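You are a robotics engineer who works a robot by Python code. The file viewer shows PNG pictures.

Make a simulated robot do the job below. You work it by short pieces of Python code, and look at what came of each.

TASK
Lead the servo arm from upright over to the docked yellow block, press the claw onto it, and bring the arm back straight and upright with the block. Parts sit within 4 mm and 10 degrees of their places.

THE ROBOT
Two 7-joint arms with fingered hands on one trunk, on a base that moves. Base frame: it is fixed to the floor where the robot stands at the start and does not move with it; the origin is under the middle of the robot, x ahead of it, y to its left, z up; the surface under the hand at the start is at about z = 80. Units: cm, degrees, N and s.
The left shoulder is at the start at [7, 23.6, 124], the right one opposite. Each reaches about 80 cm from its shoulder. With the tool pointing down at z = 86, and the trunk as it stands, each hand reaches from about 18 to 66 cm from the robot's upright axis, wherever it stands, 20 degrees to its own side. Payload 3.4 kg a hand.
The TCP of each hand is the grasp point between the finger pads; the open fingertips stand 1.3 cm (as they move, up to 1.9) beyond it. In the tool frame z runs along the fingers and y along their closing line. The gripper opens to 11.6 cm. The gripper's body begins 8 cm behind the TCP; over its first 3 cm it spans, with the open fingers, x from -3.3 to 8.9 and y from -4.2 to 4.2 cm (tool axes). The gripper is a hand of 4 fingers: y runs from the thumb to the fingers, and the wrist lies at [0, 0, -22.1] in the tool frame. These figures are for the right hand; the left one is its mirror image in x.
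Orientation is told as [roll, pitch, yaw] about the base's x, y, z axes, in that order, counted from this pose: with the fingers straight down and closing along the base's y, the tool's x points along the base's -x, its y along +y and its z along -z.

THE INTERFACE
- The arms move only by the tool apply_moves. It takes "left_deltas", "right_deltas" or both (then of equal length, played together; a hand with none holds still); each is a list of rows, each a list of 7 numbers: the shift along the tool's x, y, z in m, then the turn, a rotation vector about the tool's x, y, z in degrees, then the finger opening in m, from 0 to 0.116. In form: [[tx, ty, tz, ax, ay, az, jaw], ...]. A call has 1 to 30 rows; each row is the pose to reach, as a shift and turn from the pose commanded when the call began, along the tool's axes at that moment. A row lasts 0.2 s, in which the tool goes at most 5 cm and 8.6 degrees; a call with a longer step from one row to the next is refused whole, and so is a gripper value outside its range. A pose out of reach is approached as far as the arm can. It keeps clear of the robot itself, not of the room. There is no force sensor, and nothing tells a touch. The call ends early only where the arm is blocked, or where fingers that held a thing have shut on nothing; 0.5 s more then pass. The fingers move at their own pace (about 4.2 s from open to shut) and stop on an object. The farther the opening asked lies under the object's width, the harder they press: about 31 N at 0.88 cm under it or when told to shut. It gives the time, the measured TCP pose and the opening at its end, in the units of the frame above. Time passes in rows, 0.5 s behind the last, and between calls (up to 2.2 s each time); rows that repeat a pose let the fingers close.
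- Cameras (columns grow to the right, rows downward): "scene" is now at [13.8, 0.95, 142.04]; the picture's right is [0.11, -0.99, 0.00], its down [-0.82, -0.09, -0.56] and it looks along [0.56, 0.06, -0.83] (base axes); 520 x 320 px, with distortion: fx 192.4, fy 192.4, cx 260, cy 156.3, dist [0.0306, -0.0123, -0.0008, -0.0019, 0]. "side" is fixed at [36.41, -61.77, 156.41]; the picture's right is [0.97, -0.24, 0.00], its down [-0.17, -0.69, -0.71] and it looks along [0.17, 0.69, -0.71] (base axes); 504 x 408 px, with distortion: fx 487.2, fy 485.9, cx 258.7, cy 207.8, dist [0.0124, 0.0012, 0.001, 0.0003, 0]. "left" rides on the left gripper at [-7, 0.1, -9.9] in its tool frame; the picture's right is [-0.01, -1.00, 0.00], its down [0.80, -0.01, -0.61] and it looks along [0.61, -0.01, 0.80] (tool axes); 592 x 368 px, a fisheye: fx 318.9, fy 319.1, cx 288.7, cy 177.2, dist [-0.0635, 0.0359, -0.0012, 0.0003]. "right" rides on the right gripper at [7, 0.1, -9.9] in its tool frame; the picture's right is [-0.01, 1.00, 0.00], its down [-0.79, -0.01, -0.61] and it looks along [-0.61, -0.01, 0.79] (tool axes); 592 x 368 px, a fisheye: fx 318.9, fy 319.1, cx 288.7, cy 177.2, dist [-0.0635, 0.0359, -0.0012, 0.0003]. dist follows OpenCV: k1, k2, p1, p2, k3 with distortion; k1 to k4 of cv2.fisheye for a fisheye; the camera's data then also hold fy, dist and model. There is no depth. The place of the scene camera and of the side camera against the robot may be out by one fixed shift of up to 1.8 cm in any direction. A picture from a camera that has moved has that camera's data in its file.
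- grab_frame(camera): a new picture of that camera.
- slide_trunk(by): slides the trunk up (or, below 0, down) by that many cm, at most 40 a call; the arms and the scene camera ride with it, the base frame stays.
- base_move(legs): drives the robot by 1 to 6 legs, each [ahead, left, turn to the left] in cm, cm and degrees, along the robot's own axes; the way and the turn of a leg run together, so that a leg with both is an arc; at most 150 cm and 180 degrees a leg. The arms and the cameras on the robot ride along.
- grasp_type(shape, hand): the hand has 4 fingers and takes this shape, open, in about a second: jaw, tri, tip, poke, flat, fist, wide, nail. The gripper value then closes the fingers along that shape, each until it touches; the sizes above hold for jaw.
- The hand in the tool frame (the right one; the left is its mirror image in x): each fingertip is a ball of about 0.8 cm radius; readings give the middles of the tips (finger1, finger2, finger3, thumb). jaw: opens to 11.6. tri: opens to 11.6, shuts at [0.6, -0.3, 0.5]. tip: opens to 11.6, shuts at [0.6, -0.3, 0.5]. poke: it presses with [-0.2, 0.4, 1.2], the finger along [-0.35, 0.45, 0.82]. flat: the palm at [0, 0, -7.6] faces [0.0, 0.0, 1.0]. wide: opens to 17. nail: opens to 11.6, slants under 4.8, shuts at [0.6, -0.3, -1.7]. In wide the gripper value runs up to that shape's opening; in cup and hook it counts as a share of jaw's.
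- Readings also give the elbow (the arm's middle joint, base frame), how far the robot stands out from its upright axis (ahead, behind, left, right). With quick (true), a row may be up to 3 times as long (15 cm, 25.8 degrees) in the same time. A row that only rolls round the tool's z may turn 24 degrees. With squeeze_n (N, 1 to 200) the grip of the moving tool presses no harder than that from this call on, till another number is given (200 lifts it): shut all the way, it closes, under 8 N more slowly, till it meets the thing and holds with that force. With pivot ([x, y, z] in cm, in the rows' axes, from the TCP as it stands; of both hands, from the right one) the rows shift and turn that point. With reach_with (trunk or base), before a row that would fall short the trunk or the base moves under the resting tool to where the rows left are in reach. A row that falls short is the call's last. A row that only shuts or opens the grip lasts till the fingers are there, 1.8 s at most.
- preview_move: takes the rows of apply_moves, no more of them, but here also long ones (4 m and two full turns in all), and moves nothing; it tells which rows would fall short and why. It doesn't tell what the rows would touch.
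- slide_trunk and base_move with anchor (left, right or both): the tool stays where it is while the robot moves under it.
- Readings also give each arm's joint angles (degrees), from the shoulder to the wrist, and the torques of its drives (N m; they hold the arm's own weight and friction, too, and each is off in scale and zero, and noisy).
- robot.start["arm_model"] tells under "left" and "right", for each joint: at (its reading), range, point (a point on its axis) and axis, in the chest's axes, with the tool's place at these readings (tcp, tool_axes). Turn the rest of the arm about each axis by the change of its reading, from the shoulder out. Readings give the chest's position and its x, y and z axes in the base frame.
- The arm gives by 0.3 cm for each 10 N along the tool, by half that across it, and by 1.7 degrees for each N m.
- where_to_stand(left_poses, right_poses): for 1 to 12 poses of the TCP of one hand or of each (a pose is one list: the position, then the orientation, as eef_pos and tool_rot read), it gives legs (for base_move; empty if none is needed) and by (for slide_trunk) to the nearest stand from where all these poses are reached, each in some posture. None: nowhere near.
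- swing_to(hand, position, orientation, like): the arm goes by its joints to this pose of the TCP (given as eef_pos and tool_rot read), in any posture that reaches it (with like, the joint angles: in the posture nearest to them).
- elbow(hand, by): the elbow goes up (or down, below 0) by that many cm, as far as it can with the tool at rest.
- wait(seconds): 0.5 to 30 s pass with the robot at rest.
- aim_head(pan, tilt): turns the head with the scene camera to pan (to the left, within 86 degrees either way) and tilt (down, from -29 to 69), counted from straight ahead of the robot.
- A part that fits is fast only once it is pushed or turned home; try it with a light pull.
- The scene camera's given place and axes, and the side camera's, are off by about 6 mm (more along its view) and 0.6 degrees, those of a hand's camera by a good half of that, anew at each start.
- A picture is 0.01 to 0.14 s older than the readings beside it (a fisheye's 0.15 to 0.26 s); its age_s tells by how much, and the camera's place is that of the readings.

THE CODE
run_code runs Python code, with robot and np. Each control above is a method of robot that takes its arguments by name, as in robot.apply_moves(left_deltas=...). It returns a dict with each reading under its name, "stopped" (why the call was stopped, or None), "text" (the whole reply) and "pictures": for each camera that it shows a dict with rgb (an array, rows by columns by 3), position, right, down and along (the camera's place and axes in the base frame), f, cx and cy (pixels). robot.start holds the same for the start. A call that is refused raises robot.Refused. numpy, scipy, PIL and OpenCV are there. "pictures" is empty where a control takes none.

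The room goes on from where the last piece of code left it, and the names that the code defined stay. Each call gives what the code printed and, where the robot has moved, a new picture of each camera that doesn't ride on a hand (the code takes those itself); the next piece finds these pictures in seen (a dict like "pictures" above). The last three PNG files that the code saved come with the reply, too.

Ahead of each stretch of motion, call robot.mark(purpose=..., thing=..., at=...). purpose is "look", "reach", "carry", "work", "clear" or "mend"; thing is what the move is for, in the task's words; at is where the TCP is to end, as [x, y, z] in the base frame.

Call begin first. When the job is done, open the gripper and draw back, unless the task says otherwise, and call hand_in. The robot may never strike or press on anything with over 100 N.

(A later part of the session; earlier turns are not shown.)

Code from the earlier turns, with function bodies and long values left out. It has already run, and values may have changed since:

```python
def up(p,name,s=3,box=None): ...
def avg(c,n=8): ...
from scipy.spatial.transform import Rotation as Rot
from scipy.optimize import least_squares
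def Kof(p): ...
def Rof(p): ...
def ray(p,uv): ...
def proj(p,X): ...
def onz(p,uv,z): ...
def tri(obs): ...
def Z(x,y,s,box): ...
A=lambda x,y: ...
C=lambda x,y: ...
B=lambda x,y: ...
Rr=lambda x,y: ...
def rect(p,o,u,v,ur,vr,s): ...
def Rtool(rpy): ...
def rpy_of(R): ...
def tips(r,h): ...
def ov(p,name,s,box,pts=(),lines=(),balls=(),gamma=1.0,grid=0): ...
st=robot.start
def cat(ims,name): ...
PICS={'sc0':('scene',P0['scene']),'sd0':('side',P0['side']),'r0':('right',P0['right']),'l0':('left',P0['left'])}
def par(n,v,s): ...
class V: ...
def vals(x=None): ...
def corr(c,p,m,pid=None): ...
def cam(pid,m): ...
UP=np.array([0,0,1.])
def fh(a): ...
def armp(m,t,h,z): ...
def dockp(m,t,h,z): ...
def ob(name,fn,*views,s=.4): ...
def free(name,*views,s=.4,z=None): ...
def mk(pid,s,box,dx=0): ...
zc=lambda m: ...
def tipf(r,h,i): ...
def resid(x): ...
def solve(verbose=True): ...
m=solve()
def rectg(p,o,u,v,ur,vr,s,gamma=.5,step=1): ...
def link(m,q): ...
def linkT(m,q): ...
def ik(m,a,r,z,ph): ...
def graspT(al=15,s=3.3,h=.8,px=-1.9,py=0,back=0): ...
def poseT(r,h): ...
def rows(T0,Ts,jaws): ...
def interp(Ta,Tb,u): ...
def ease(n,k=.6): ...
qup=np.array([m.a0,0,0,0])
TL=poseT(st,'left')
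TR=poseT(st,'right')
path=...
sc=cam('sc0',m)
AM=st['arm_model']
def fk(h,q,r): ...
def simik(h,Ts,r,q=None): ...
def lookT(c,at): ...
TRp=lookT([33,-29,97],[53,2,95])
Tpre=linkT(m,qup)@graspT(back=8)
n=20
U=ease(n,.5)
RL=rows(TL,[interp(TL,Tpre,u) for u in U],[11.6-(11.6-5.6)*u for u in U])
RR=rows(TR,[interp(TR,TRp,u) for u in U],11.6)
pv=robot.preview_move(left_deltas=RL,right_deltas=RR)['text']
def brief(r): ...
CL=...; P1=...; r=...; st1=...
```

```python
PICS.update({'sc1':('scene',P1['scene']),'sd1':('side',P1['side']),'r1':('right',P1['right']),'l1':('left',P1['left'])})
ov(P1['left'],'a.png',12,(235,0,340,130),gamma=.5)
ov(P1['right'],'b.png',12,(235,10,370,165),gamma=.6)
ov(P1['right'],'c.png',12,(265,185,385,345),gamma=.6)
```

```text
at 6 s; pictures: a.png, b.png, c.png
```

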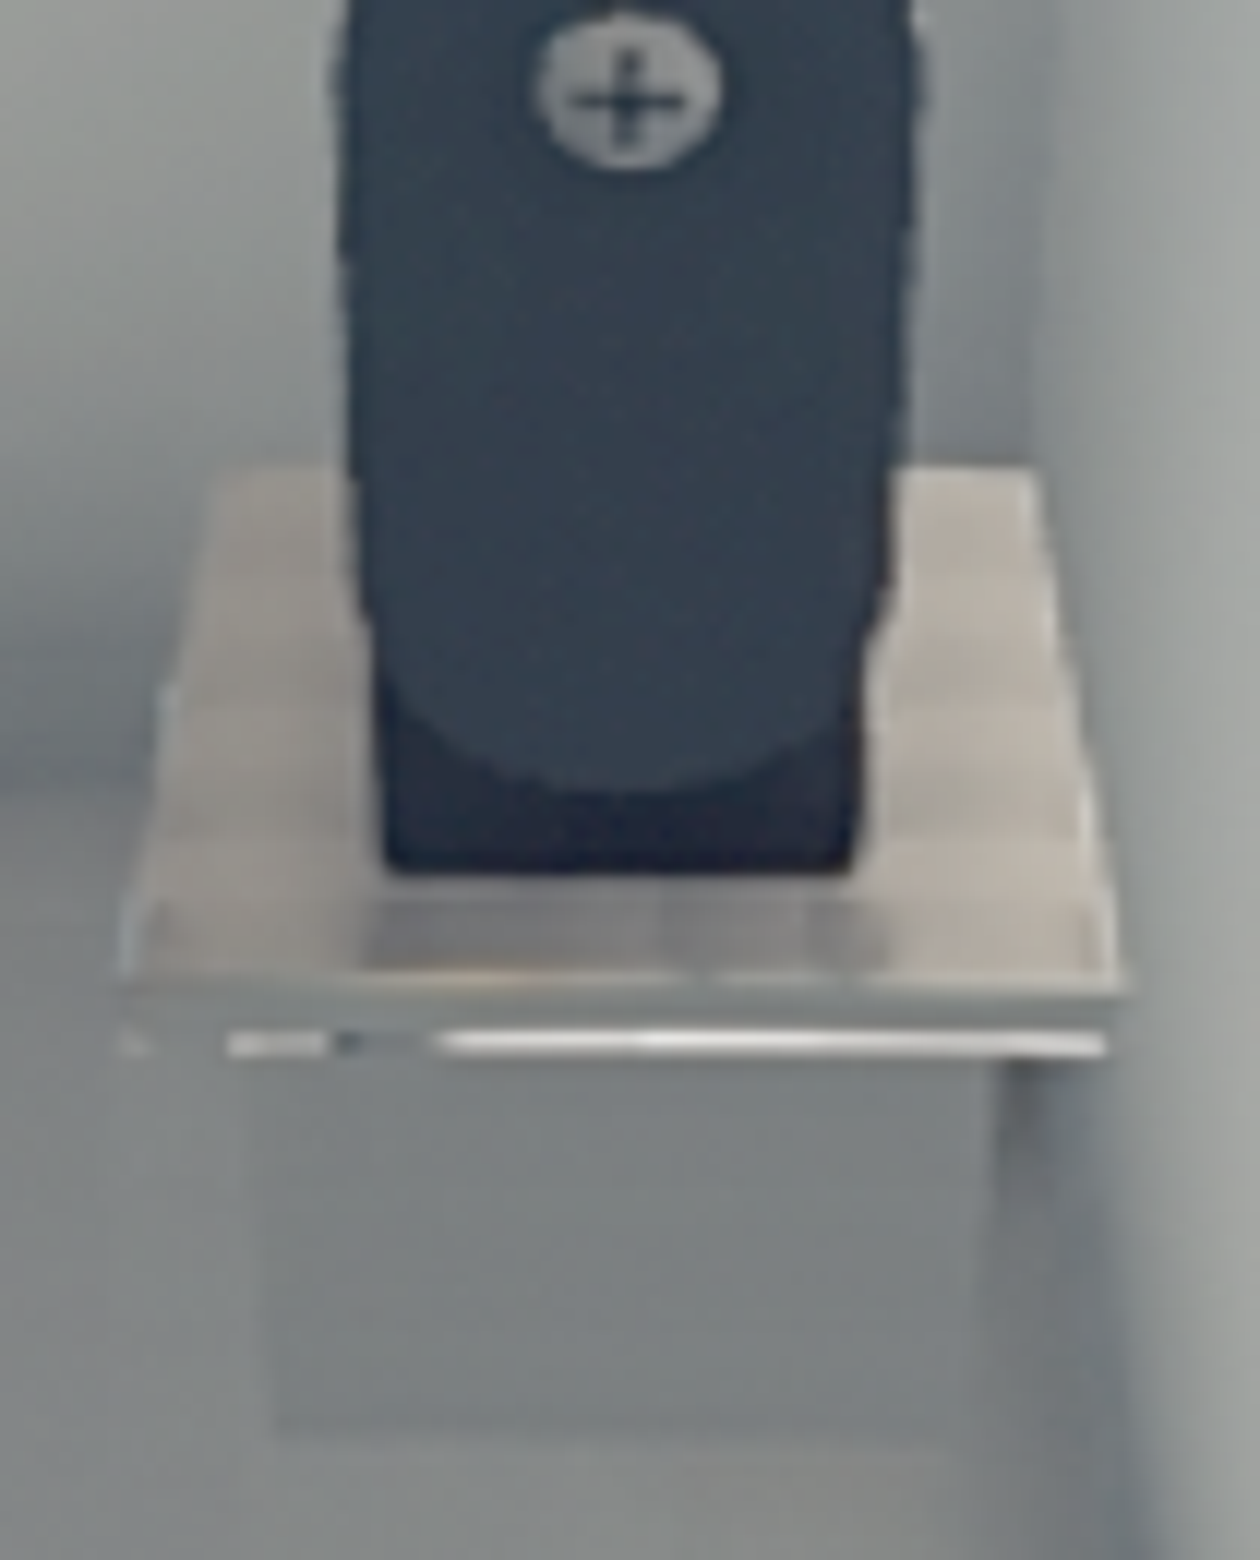

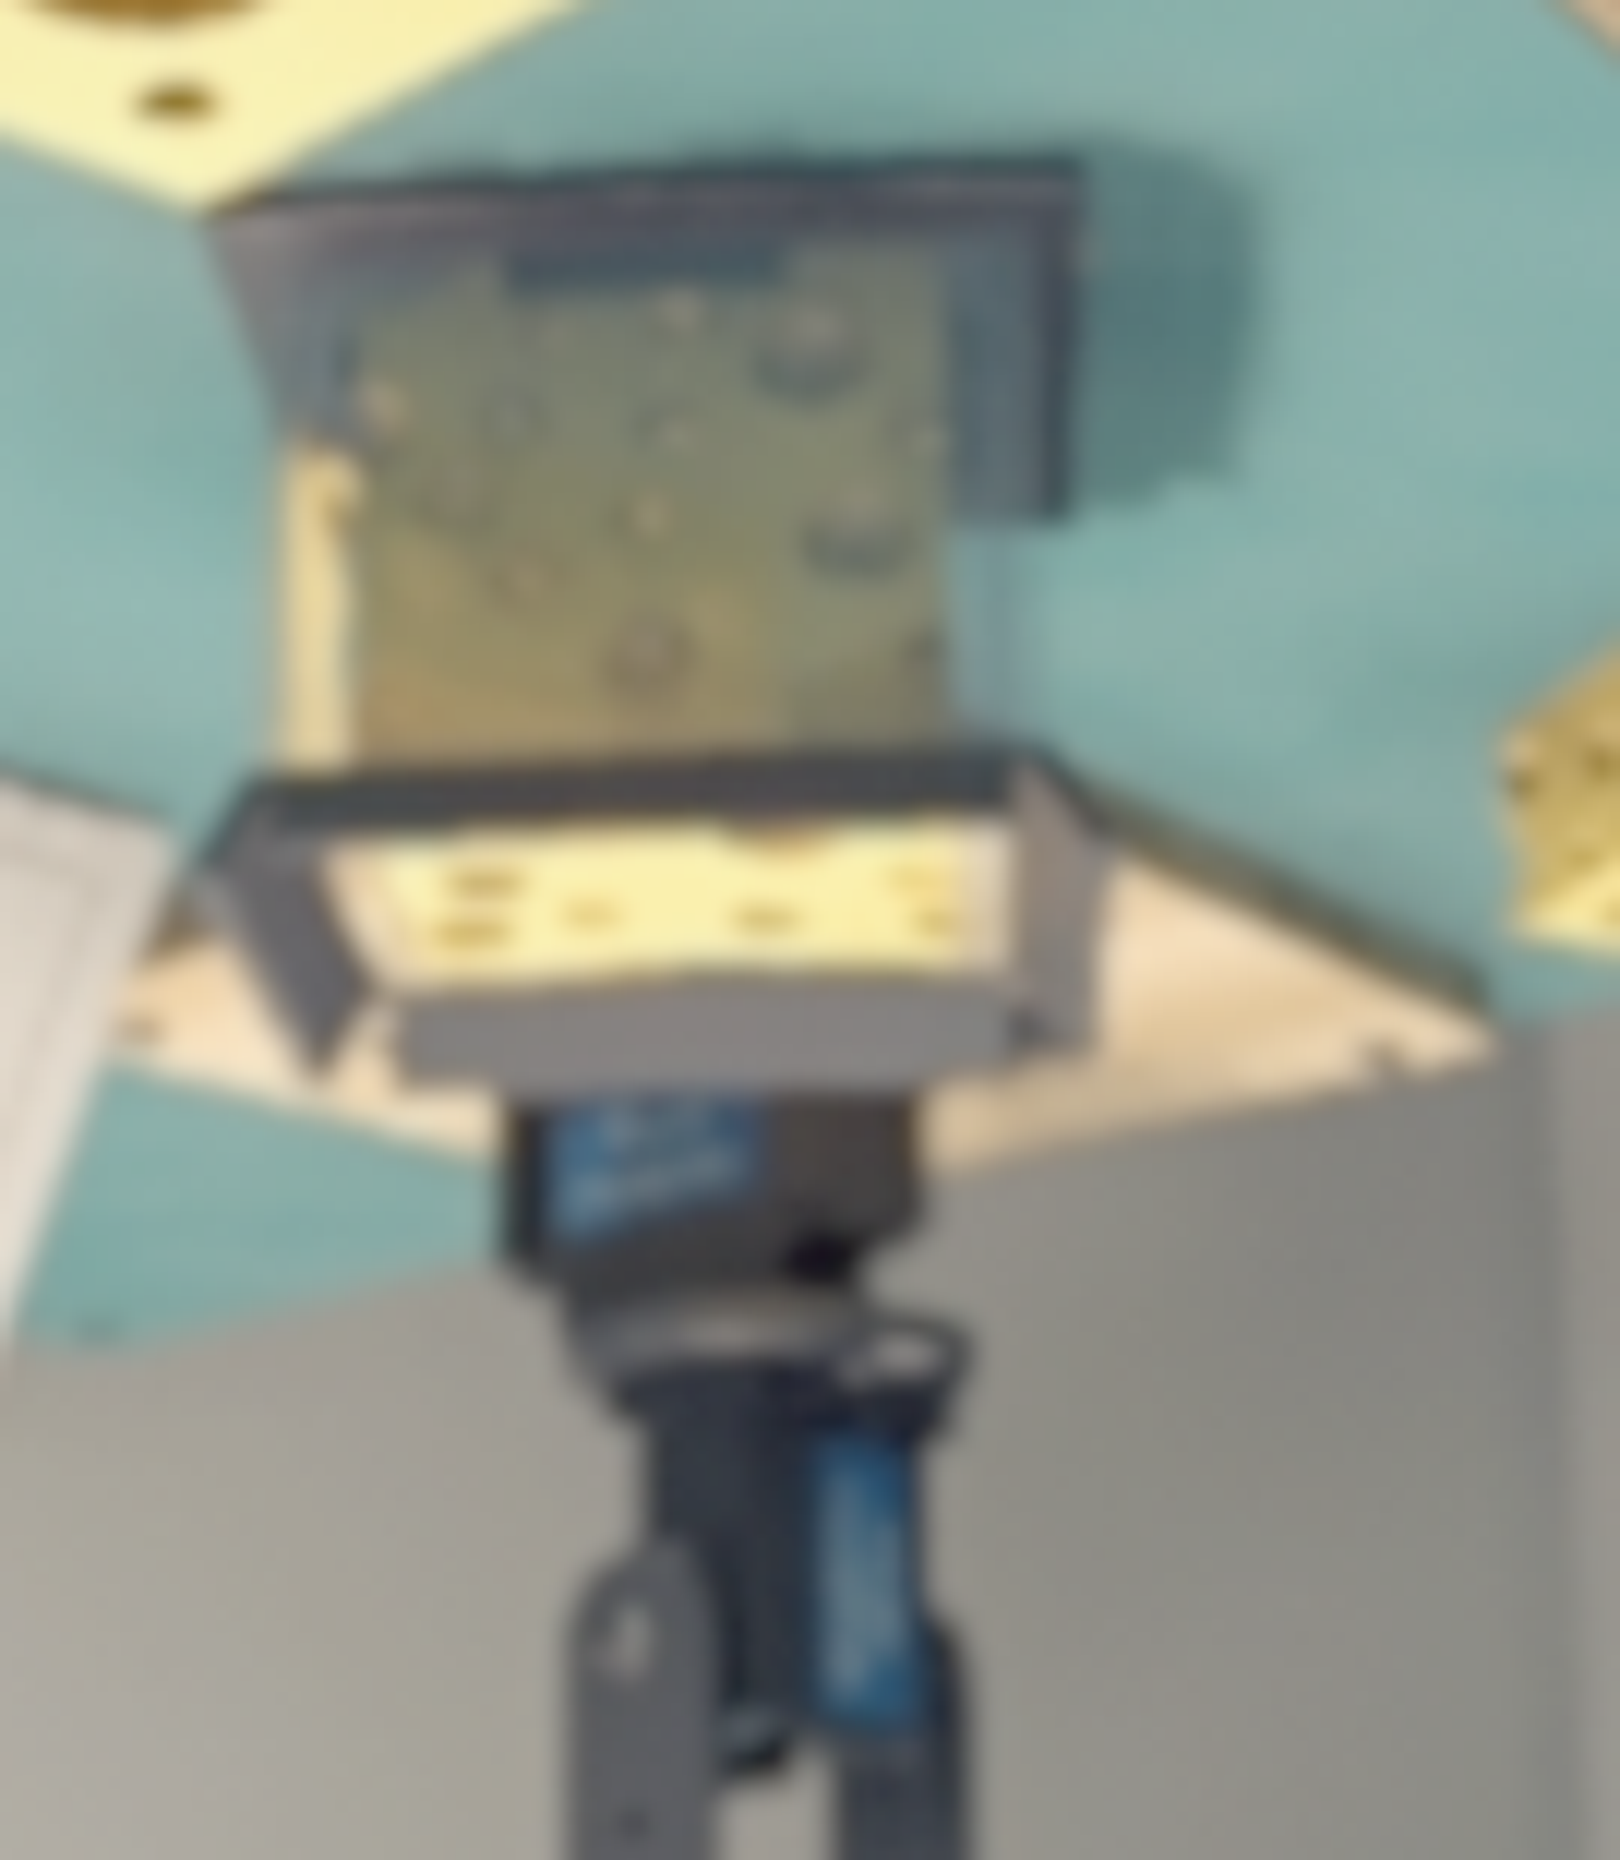

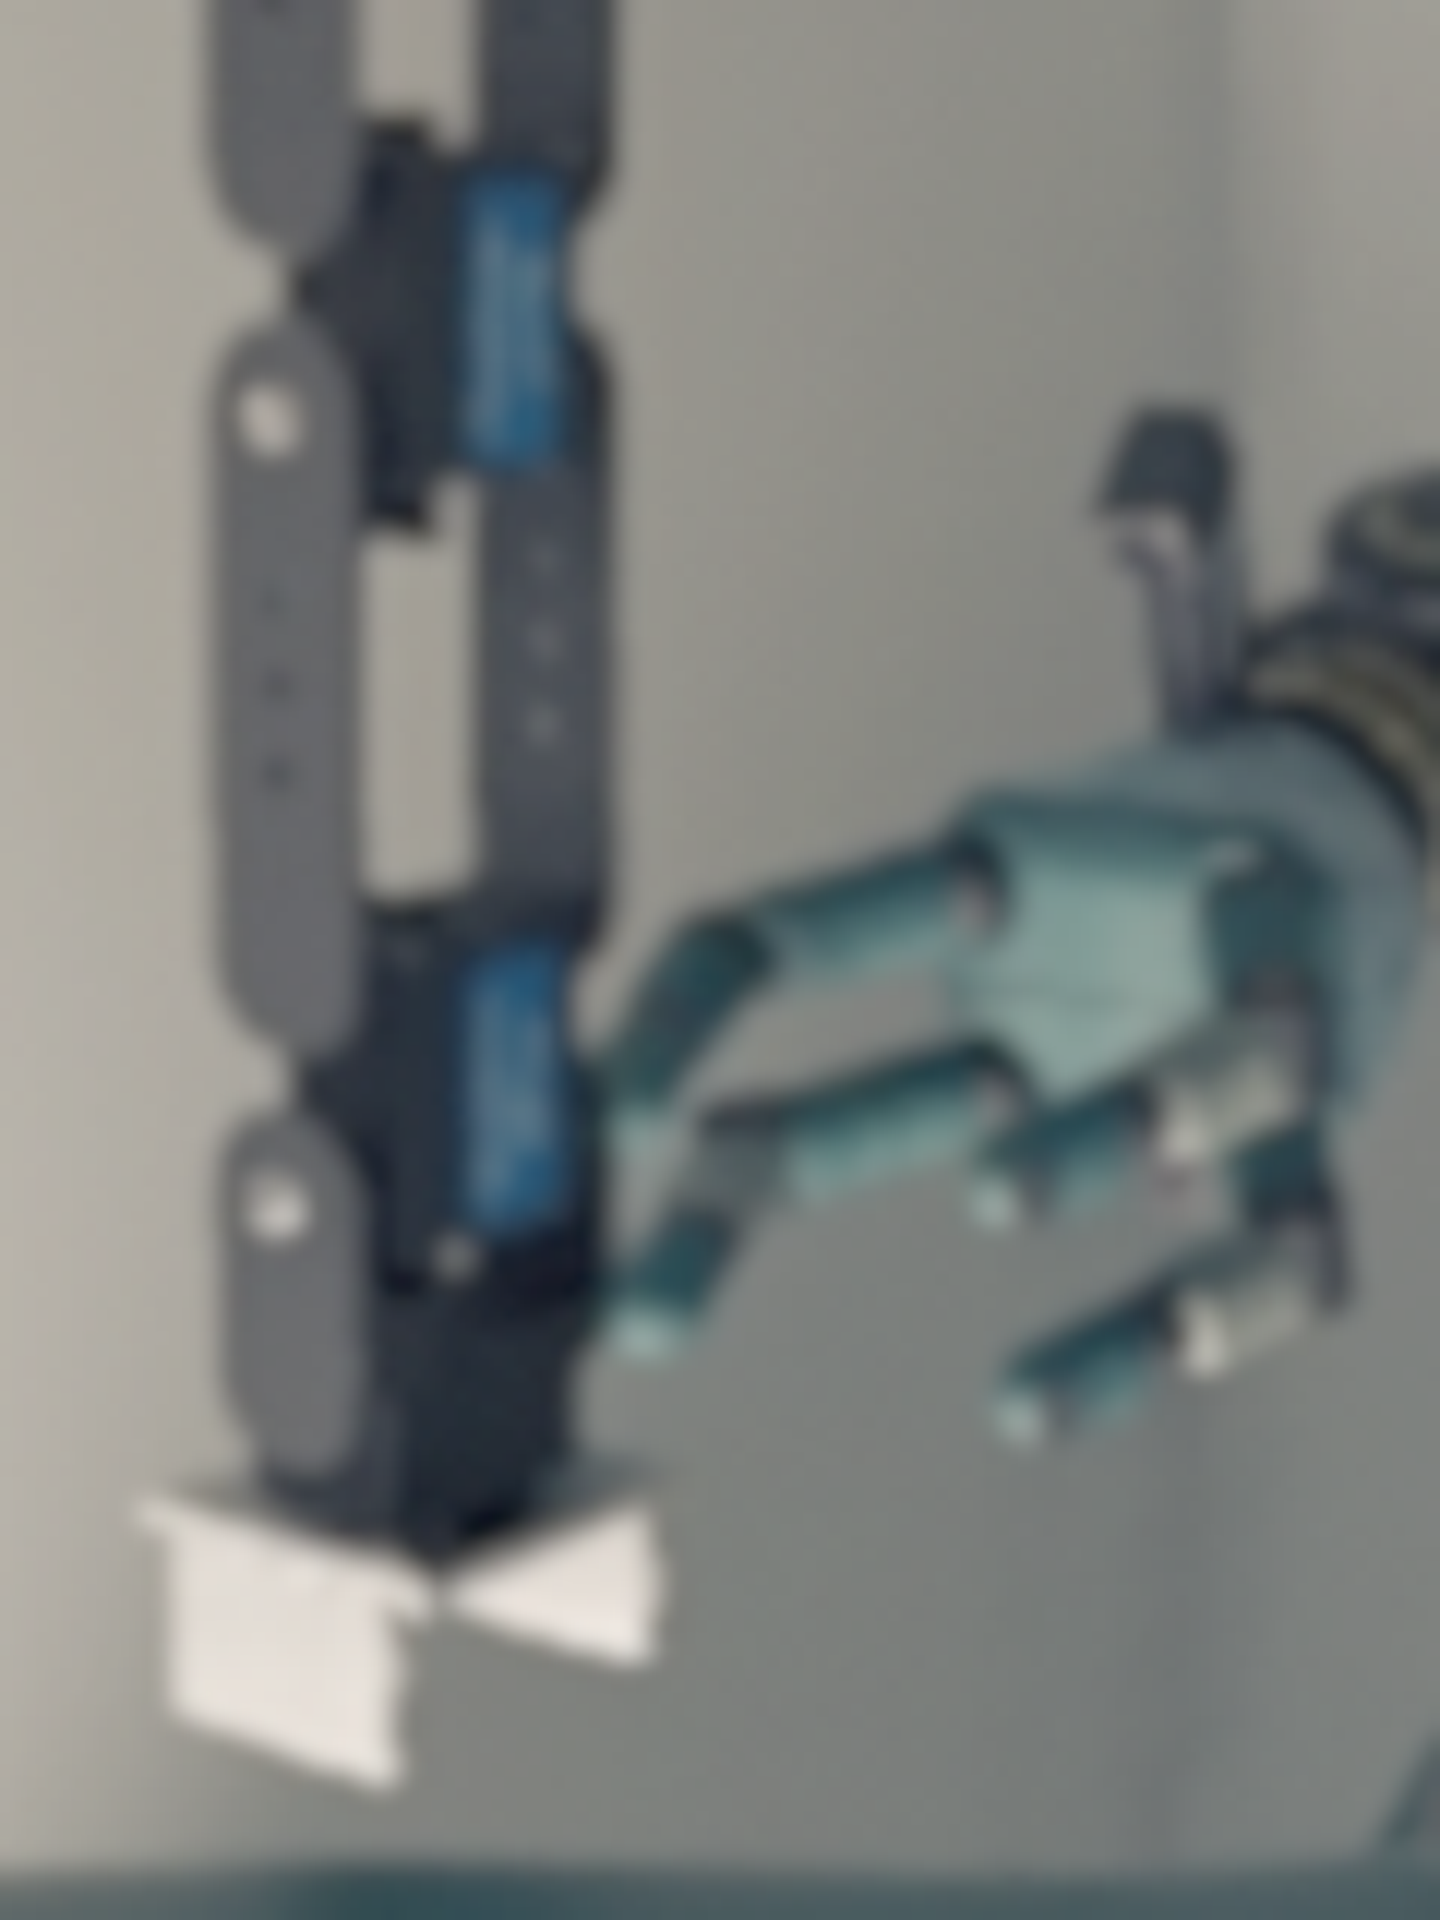

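```python
for pid in('r0','r1','l0','l1','sc1'): par(pid+'_t',[0,0,0],.07);par(pid+'_r',[0,0,0],.12)
lA=mk('l1',12,(235,0));rB=mk('r1',12,(235,10));rC=mk('r1',12,(265,185));rF=mk('r1',3,(0,0))
par('pt',.4,.2);par('mt',1,1);par('mh',2,.1);par('wl',2.65,.15)
zw_=lambda m:m.zs+m.L1+m.L2
ob('pin3l',lambda m:armp(m,0,m.wl,zw_(m)),lA(628,100))
ob('u nl',lambda m:armp(m,m.ct,m.ch,zc(m)-m.pt),lA(116,985),s=.7);ob('u fl',lambda m:armp(m,-m.ct,m.ch,zc(m)-m.pt),lA(1128,992),s=.7)
ob('u nr',lambda m:armp(m,m.ct,-m.ch,zc(m)-m.pt),lA(217,463),s=.7);ob('u fr',lambda m:armp(m,-m.ct,-m.ch,zc(m)-m.pt),lA(1037,466),rC(136,1488),s=.7)
ob('m nl',lambda m:armp(m,m.mt,m.mh,zc(m)-m.pt),lA(386,875),s=.5);ob('m fl',lambda m:armp(m,-m.mt,m.mh,zc(m)-m.pt),lA(857,875),s=.5)
ob('jaw nl',lambda m:armp(m,m.jt,m.jh,zc(m)+m.jl),lA(275,1440),rC(655,1672),s=.7)
ob('jaw fl',lambda m:armp(m,-m.jt,m.jh,zc(m)+m.jl),lA(968,1445),s=1)
ob('jaw nr',lambda m:armp(m,m.jt,-m.jh,zc(m)+m.jl),rC(402,1795),s=.7)
ob('jaw fr',lambda m:armp(m,-m.jt,-m.jh,zc(m)+m.jl),rC(172,1712),s=.7)
ob('pin1',lambda m:armp(m,0,-m.wp,m.zs),rB(627,1640))
ob('pin2',lambda m:armp(m,0,-m.wp,m.zs+m.L1),rC(269,418))
ob('pin3',lambda m:armp(m,0,-m.wp,zw_(m)),rC(277,1208))
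ob('scr nl',lambda m:armp(m,m.hs,m.hs,m.zp+.05),rB(1385,1056),s=.6);ob('scr fr',lambda m:armp(m,-m.hs,-m.hs,m.zp+.05),rB(138,1030),s=.6)
ob('pl nl',lambda m:armp(m,m.hp,m.hp,m.zp),rB(1510,1045),s=1)
for k,uv in dict(k2=(765,919),k3=(487,882),k4=(472,932),k5=(590,915)).items(): ob(k,lambda m,k=k:np.r_[getattr(m,k)[:2],m.zk],rB(*uv),s=.5)
ob('hole2',lambda m:m.hole2,rB(177,103));ob('hole',lambda m:m.hole,rF(741,15),s=.7)
ob('pbl',lambda m:m.pbl,rB(180,830),s=1);ob('ptl',lambda m:m.ptl,rF(581,755),s=1);ob('px1',lambda m:m.px1,rF(461,490),s=.7);ob('px2',lambda m:m.px2,rF(249,473),s=.7);ob('px3',lambda m:m.px3,rF(21,459),s=.7)
ob('tcorner',lambda m:np.r_[m.tcorner[:2],m.zt],rF(1315,241),s=1)
ob('fl r in',lambda m:dockp(m,-m.flt,-m.fh,m.zf),rB(315,1090),s=.8);ob('fl r out',lambda m:dockp(m,m.flt,-m.fh,m.zf),rB(195,875),s=1)
ob('fl l in',lambda m:dockp(m,-m.flt,m.fh,m.zf),rB(1095,1058),s=.8);ob('fl l out',lambda m:dockp(m,m.flt,m.fh,m.zf),rB(1120,845),s=1)
ob('fl in r',lambda m:dockp(m,-m.ft,-m.flh,m.zf),rB(398,1092),s=.8)
ob('db ol',lambda m:dockp(m,m.dt,m.dh,m.zd),rB(1085,185),s=1);ob('db il',lambda m:dockp(m,-m.dt,m.dh,m.zd),rB(1072,525),s=.8);ob('db or',lambda m:dockp(m,m.dt,-m.dh,m.zd),rB(200,230),s=1)
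m=solve()
def rectL(T,hs,ts,ss):
    return [(T@np.array([h,t,s,1.]))[:3] for h,t,s in zip(hs,ts,ss)]
def stadium(T,h,s0,s1,r=1.2):
    a=np.linspace(0,np.pi,9);p=[(r*np.cos(x),s1+r*np.sin(x)) for x in a]+[(-r*np.cos(x),s0-r*np.sin(x)) for x in a];p.append(p[0])
    return [(T@np.array([h,t,s,1.]))[:3] for t,s in p]
def frames(m,q):
    f,h=fh(q[0]); d=lambda a:np.sin(np.radians(a))*f+np.cos(np.radians(a))*UP
    S,E,W,*_=link(m,q);o=[]
    for p,a in zip((S,E,W),np.cumsum(q[1:])):
        T=np.eye(4);T[:3,:3]=np.c_[h,d(a+90),d(a)];T[:3,3]=p;o.append(T)
    return o
def wire(m,q):
    T1,T2,T3=frames(m,q);L=[]
    for h in(-2.5,2.5):
        L+=[stadium(T1,h,0,m.L1-2.95),stadium(T2,h,0,m.L2-2.95),stadium(T3,h,0,2.5)]
        j=np.sign(h)*m.jh;L.append(rectL(T3,[j]*4,[m.jt,m.jt,-m.jt,-m.jt],[m.L3,m.L3+m.jl,m.L3+m.jl,m.L3]))
    L.append(rectL(T3,np.array([1,1,-1,-1,1])*m.ch,np.array([1,-1,-1,1,1])*m.ct,[m.L3]*5))
    return L
def pins(m,q): return [(T@np.array([-m.wp,0,0,1.]))[:3] for T in frames(m,q)]
def dockwire(m): return [[dockp(m,a*m.kt,b*m.kh,m.zk) for a,b in[(1,1),(1,-1),(-1,-1),(-1,1),(1,1)]]]
bl_=[(x,.8) for h in('left','right') for x in tips(st1,h)]
ov(cam('r1',m),'a.png',5,(230,10,400,345),lines=wire(m,[m.a0,0,0,0])+dockwire(m),balls=bl_[:4],gamma=.6)
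ov(cam('sd1',m),'b.png',5,(170,10,330,345),lines=wire(m,[m.a0,0,0,0])+dockwire(m),balls=bl_,gamma=.6)
ov(cam('l1',m),'c.png',4,(120,0,450,230),lines=wire(m,[m.a0,0,0,0]),balls=bl_[:4],gamma=.6)
```

```text
shift=[ 0.29  0.48 -0.49]±[0.29 0.32 0.4 ]
 scene_t=[ 0.19 -0.06 -0.22]±[0.3  0.27 0.39]
 scene_r=[-0.56 -0.03 -0.29]±[0.18 0.15 0.13]
 side_t=[-0.05 -0.05  1.07]±[0.28 0.28 0.44]
 side_r=[-0.2   0.23 -0.02]±[0.14 0.12 0.1 ]
 left_t=[0.15 0.15 0.16]±[0.12 0.14 0.17]
 left_r=[-0.31 -0.11  0.04]±[0.25 0.18 0.18]
 right_t=[-0.07  0.01 -0.36]±[0.1  0.12 0.12]
 right_r=[ 0.12 -0.04  0.09]±[0.14 0.15 0.11]
 tipd=0.24±0.10 tipy=-0.02±0.06 bx=57.53±0.09 by=11.15±0.08 a0=189.33±0.21 zt=80.01±0.16 zp=81.42±0.15 hp=6.95±0.05 hs=5.78±0.03 zs=89.88±0.13 L1=10.50±0.08 L2=9.75±0.06 L3=5.05±0.07 wp=2.69±0.05 ct=2.38±0.03 ch=2.73±0.04 jt=1.83±0.03 jh=2.61±0.05 jl=2.55±0.07 bt=2.71±0.11 bh=2.49±0.10 zb=81.76±0.18 Rd=16.68±0.08 ad=241.18±0.16 zk=85.52±0.11 kt=2.48±0.04 kh=2.49±0.04 zf=86.41±0.12 ft=3.33±0.08 fh=3.57±0.03 flt=2.92±0.05 flh=2.83±0.05 dt=3.40±0.05 dh=3.64±0.04 zd=80.63±0.13 r0_t=[-0.07 -0.03  0.07]±[0.07 0.06 0.07]
 r0_r=[-0.01 -0.03  0.05]±[0.1 0.1 0.1]
 r1_t=[0.02 0.09 0.  ]±[0.06 0.08 0.06]
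 r1_r=[ 0.03  0.02 -0.04]±[0.1 0.1 0.1]
 l0_t=[-0.02  0.   -0.01]±[0.07 0.07 0.07]
 l0_r=[-0.05 -0.04 -0.01]±[0.12 0.12 0.11]
 l1_t=[ 0.02  0.02 -0.01]±[0.07 0.07 0.07]
 l1_r=[-0.    0.01  0.01]±[0.12 0.11 0.11]
 sc1_t=[ 0. -0. -0.]±[0.07 0.07 0.07]
 sc1_r=[-0.  0. -0.]±[0.12 0.12 0.12]
 pt=0.53±0.08 mt=1.14±0.02 mh=1.85±0.05 wl=2.68±0.13
cost 52.64426824028345 167
 out bolt fr sd0 [-3.13  0.34]
 out jaw fr sc0 [ 0.02 -2.09]
at 6 s; pictures: a.png, b.png, c.png
```

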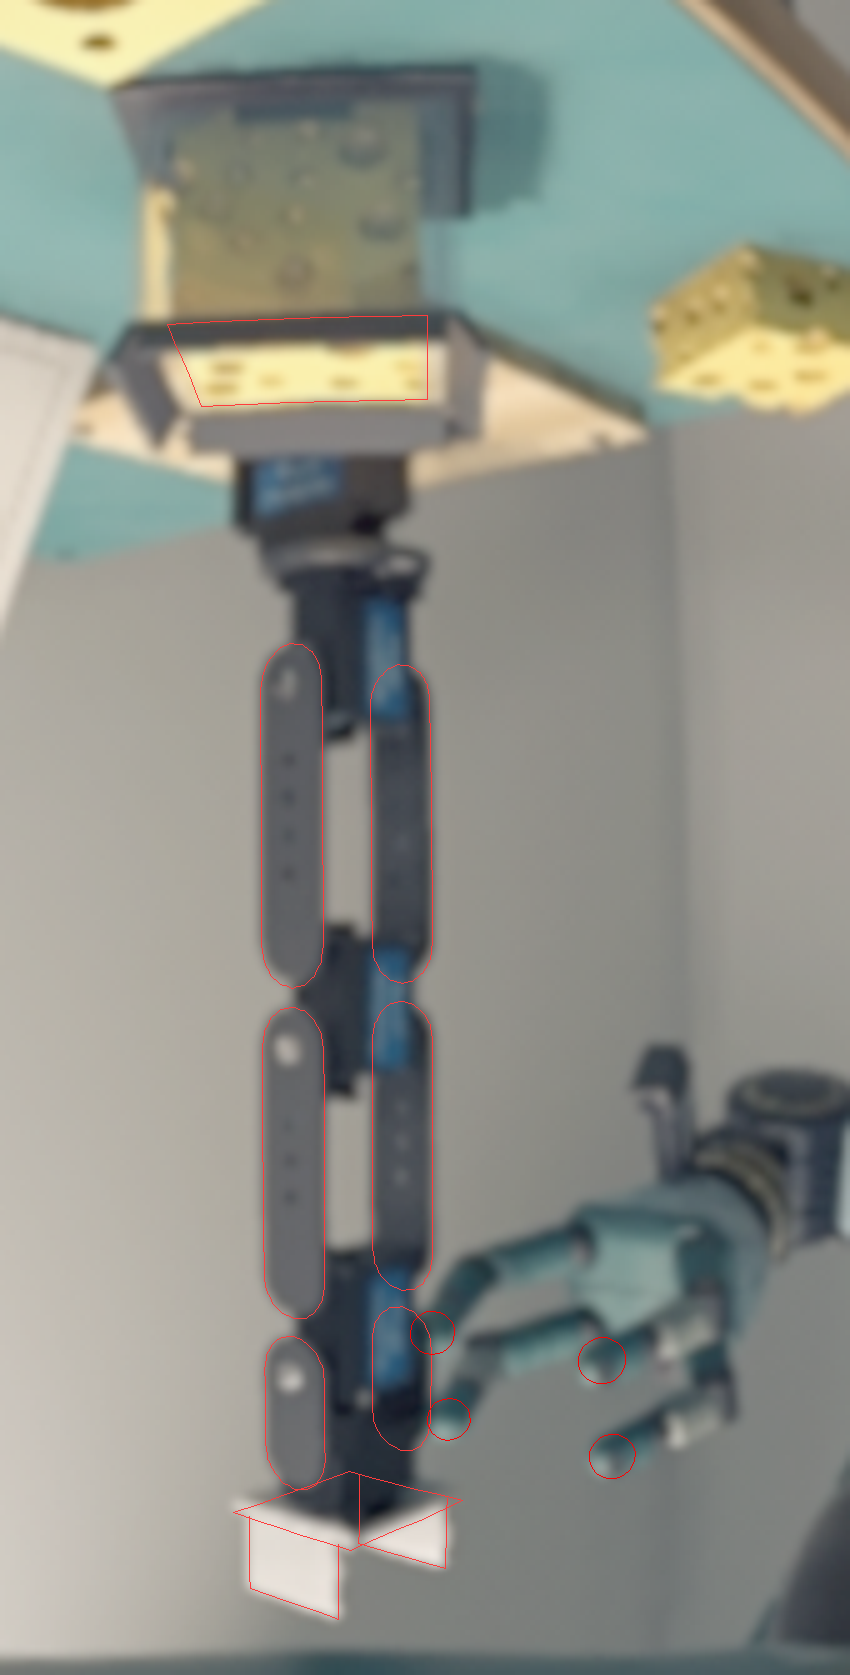

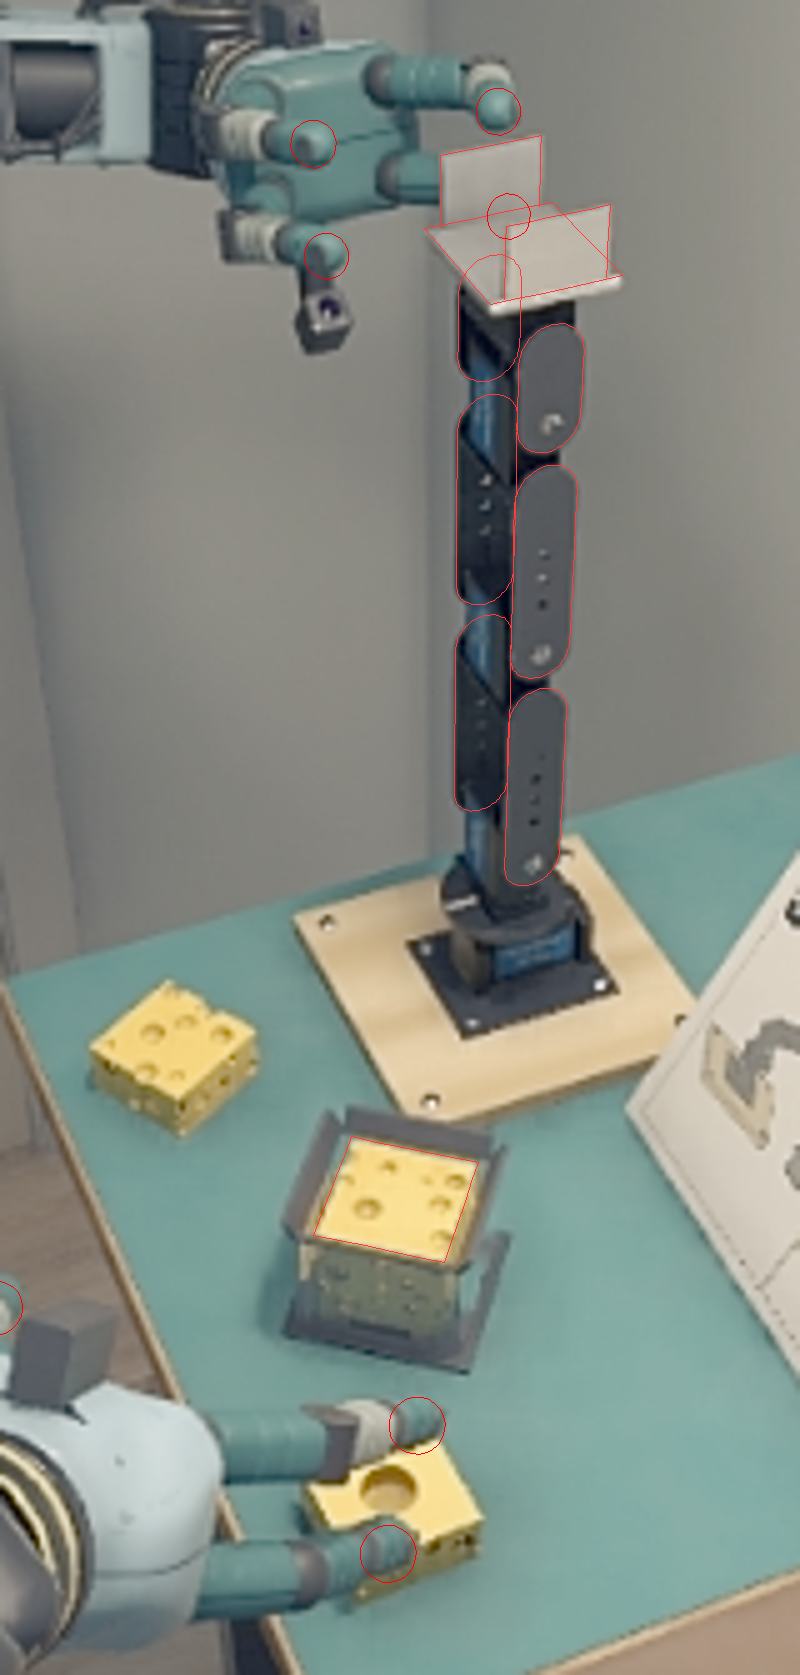

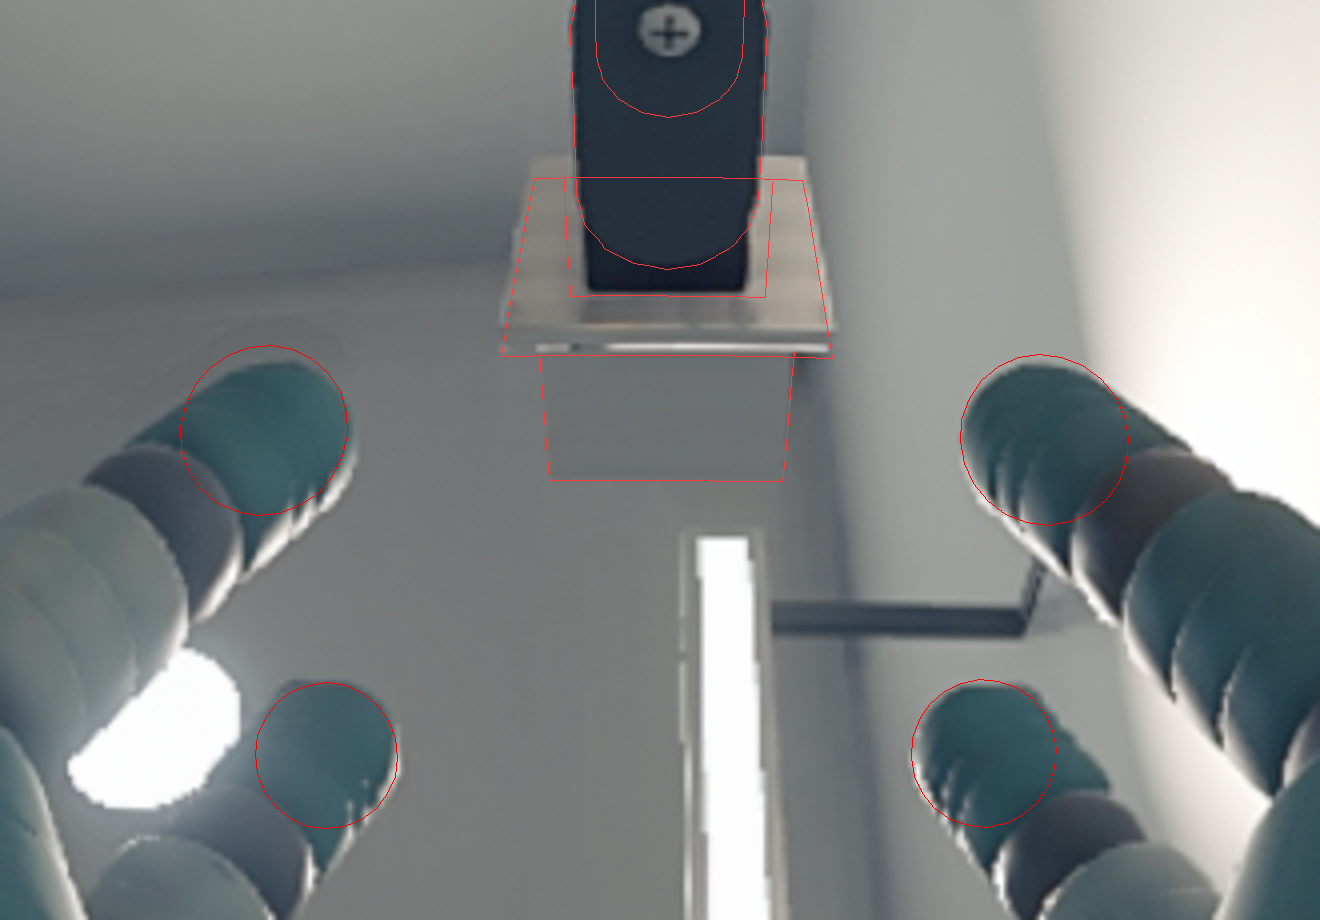

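```python
qup=np.array([m.a0,0,0,0]);qd=ik(m,m.ad,m.Rd,m.zk+m.L3,180)
def qdock(dz,tilt=0,dr=0,da=0):
    # jaw tips stay over the block's middle
    l=m.L3+m.jl;a=np.radians(tilt)
    return ik(m,m.ad+da,m.Rd+dr-l*np.sin(a),m.zk-m.jl+dz+l*np.cos(a),180-tilt)
for dz,t in[(0,0),(2.6,0),(2.6,3),(4.2,0),(4.2,6),(6,12)]: print(dz,t,qdock(dz,t))
GH,GS=1.5,3.2
def hand(q,al,h=None,s=None,back=0): return linkT(m,q)@graspT(al,GS if s is None else s,GH if h is None else h,back=back)
qa=qdock(4.2,6)
path=[hand(qup,42)]+[hand(qup+(qa-qup)*u,42+11*u) for u in np.linspace(0,1,13)[1:]]+[hand(qd,54)]
print(robot.preview_move(left_deltas=rows(CL,path,3))['text'])
simik('left',path,st1)
```

```text
0 0 [241.18  54.61  69.    56.4 ]
2.6 0 [241.18  47.3   65.87  66.83]
2.6 3 [241.18  45.18  69.85  61.97]
4.2 0 [241.18  44.05  61.8   74.16]
4.2 6 [241.18  39.59  69.86  64.55]
6 12 [241.18  32.45  71.43  64.11]
every row is in reach
left fingertips at the last pose, as now bent (base frame): [[49.9, 0.5, 87.5], [47.2, 1.9, 85.2], [43.7, -4.4, 85.2], [46.4, -5.9, 87.5]]
[ 40.  27. -39.  55.  -1.  81. -21.] elbow [ 25.  34. 106.] wrist [ 54.  30. 100.] tcp [ 57.  14. 114.]
[ 38.  28. -37.  59.  -5.  85. -34.] elbow [ 24.  35. 106.] wrist [ 54.  30. 100.] tcp [ 54.  13. 114.]
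[ 36.  29. -37.  63. -10.  88. -47.] elbow [ 23.  35. 105.] wrist [ 53.  30. 100.] tcp [ 51.  12. 113.]
[ 34.  31. -37.  68. -16.  88. -60.] elbow [ 22.  36. 105.] wrist [ 52.  29. 101.] tcp [ 48.  11. 112.]
[ 33.  33. -37.  74. -24.  86. -71.] elbow [ 22.  37. 105.] wrist [ 51.  29. 102.] tcp [ 46.   9. 110.]
[ 31.  36. -38.  82. -32.  81. -80.] elbow [ 21.  38. 105.] wrist [ 49.  28. 103.] tcp [ 44.   7. 108.]
[ 30.  39. -39.  89. -41.  73. -87.] elbow [ 20.  39. 106.] wrist [ 48.  26. 105.] tcp [ 43.   5. 106.]
[ 30.  41. -42.  97. -52.  64. -89.] elbow [ 19.  40. 106.] wrist [ 46.  25. 106.] tcp [ 42.   3. 103.]
[ 31.  44. -46. 104. -66.  55. -87.] elbow [ 19.  41. 107.] wrist [ 43.  22. 108.] tcp [ 43.   1. 100.]
[ 34.  44. -52. 110. -87.  48. -77.] elbow [ 20.  41. 107.] wrist [ 41.  19. 109.] tcp [43. -0. 98.]
[  35.   41.  -56.  114. -113.   50.  -62.] elbow [ 21.  40. 107.] wrist [ 39.  15. 109.] tcp [44. -1. 95.]
[  37.   36.  -61.  115. -136.   58.  -50.] elbow [ 22.  37. 106.] wrist [ 37.  11. 109.] tcp [45. -1. 93.]
[  42.   29.  -69.  112. -153.   68.  -42.] elbow [ 24.  35. 106.] wrist [ 36.   7. 108.] tcp [47. -2. 91.]
[  44.   26.  -78.  106. -159.   67.  -39.] elbow [ 25.  33. 106.] wrist [ 35.   4. 105.] tcp [47. -2. 87.]
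at 6 s; pictures: scene, side
```

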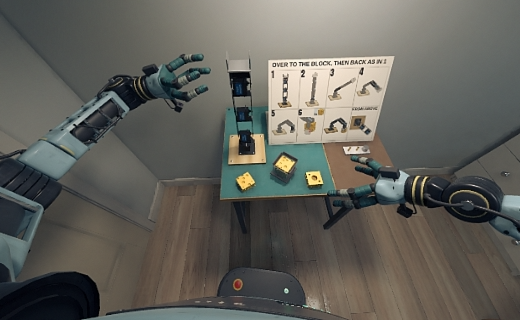

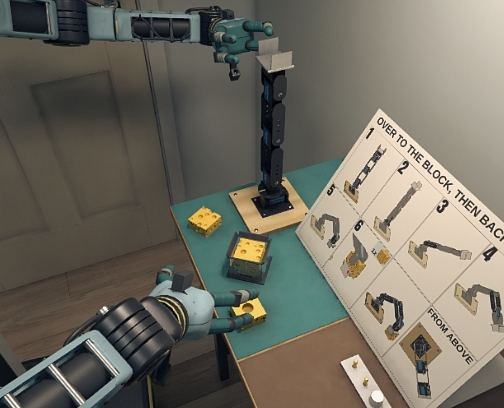

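```python
Tg=hand(qup,42)
robot.mark(purpose='reach',thing='servo arm',at=[float(v) for v in Tg[:3,3]])
def go(Ts,jaws,**kw):
    global CL,r
    r=robot.apply_moves(left_deltas=rows(CL,Ts,jaws),**kw);CL=Ts[-1];brief(r)
    D=np.linalg.inv(CL)@poseT(r,'left');print('meas-cmd tool',D[:3,3],Rot.from_matrix(D[:3,:3]).as_rotvec(degrees=True))
    return r
def tipsin(q,r):
    T=np.linalg.inv(linkT(m,q));return tips(r,'left')@T[:3,:3].T+T[:3,3]
def snap(n=4):
    S={c:avg(c,n) for c in('left','right','scene','side')}
    return {c:corr(c,p,m,'r1' if c=='right' else None) for c,p in S.items()}
U=ease(10,.7)
go([interp(CL,Tg,u) for u in U],[5.6-2*u for u in U])
print(tipsin(qup,r));S=snap();S2=S;st2=r
b=[(x,.8) for x in tips(r,'left')]
cat([ov(S['right'],None,6,(260,150,400,345),balls=b,gamma=.6),ov(S['scene'],None,10,(180,45,270,140),balls=b,gamma=.6)],'a.png')
ov(S['left'],'b.png',3,(0,0,592,368),lines=wire(m,qup),balls=b,gamma=.6)
```

```text
stopped None
time_s 8.8
left_eef_pos [56.99, 14.31, 114.58]
left_tool_rot [-179.6, 48.1, -80.5]
left_grip_width 3.57
left_fingertips [[-1.97, 2.6, 0.36], [1.91, 2.6, 0.38], [1.87, -2.61, 0.4], [-1.89, -2.55, 0.57]]
left_joint angles [40.4, 29.1, -41.1, 57.4, 1.1, 80.2, -21.9]
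left_joint torques [12.3, 2.54, 3.82, 3.35, 0.6, 0.38, 0.03]
right_eef_pos [39.51, -19.13, 95.97]
right_tool_rot [-0.2, -49.3, 57.3]
chest position [0.25, -0.05, 124.04]
meas-cmd tool [0.17 0.02 0.07] [-0.27 -0.1   0.11]
[[ 1.63  2.61  3.21]
 [ 4.21  2.62  6.11]
 [ 4.15 -2.59  6.12]
 [ 1.52 -2.53  3.44]]
at 9 s; pictures: scene, side, a.png, b.png
```

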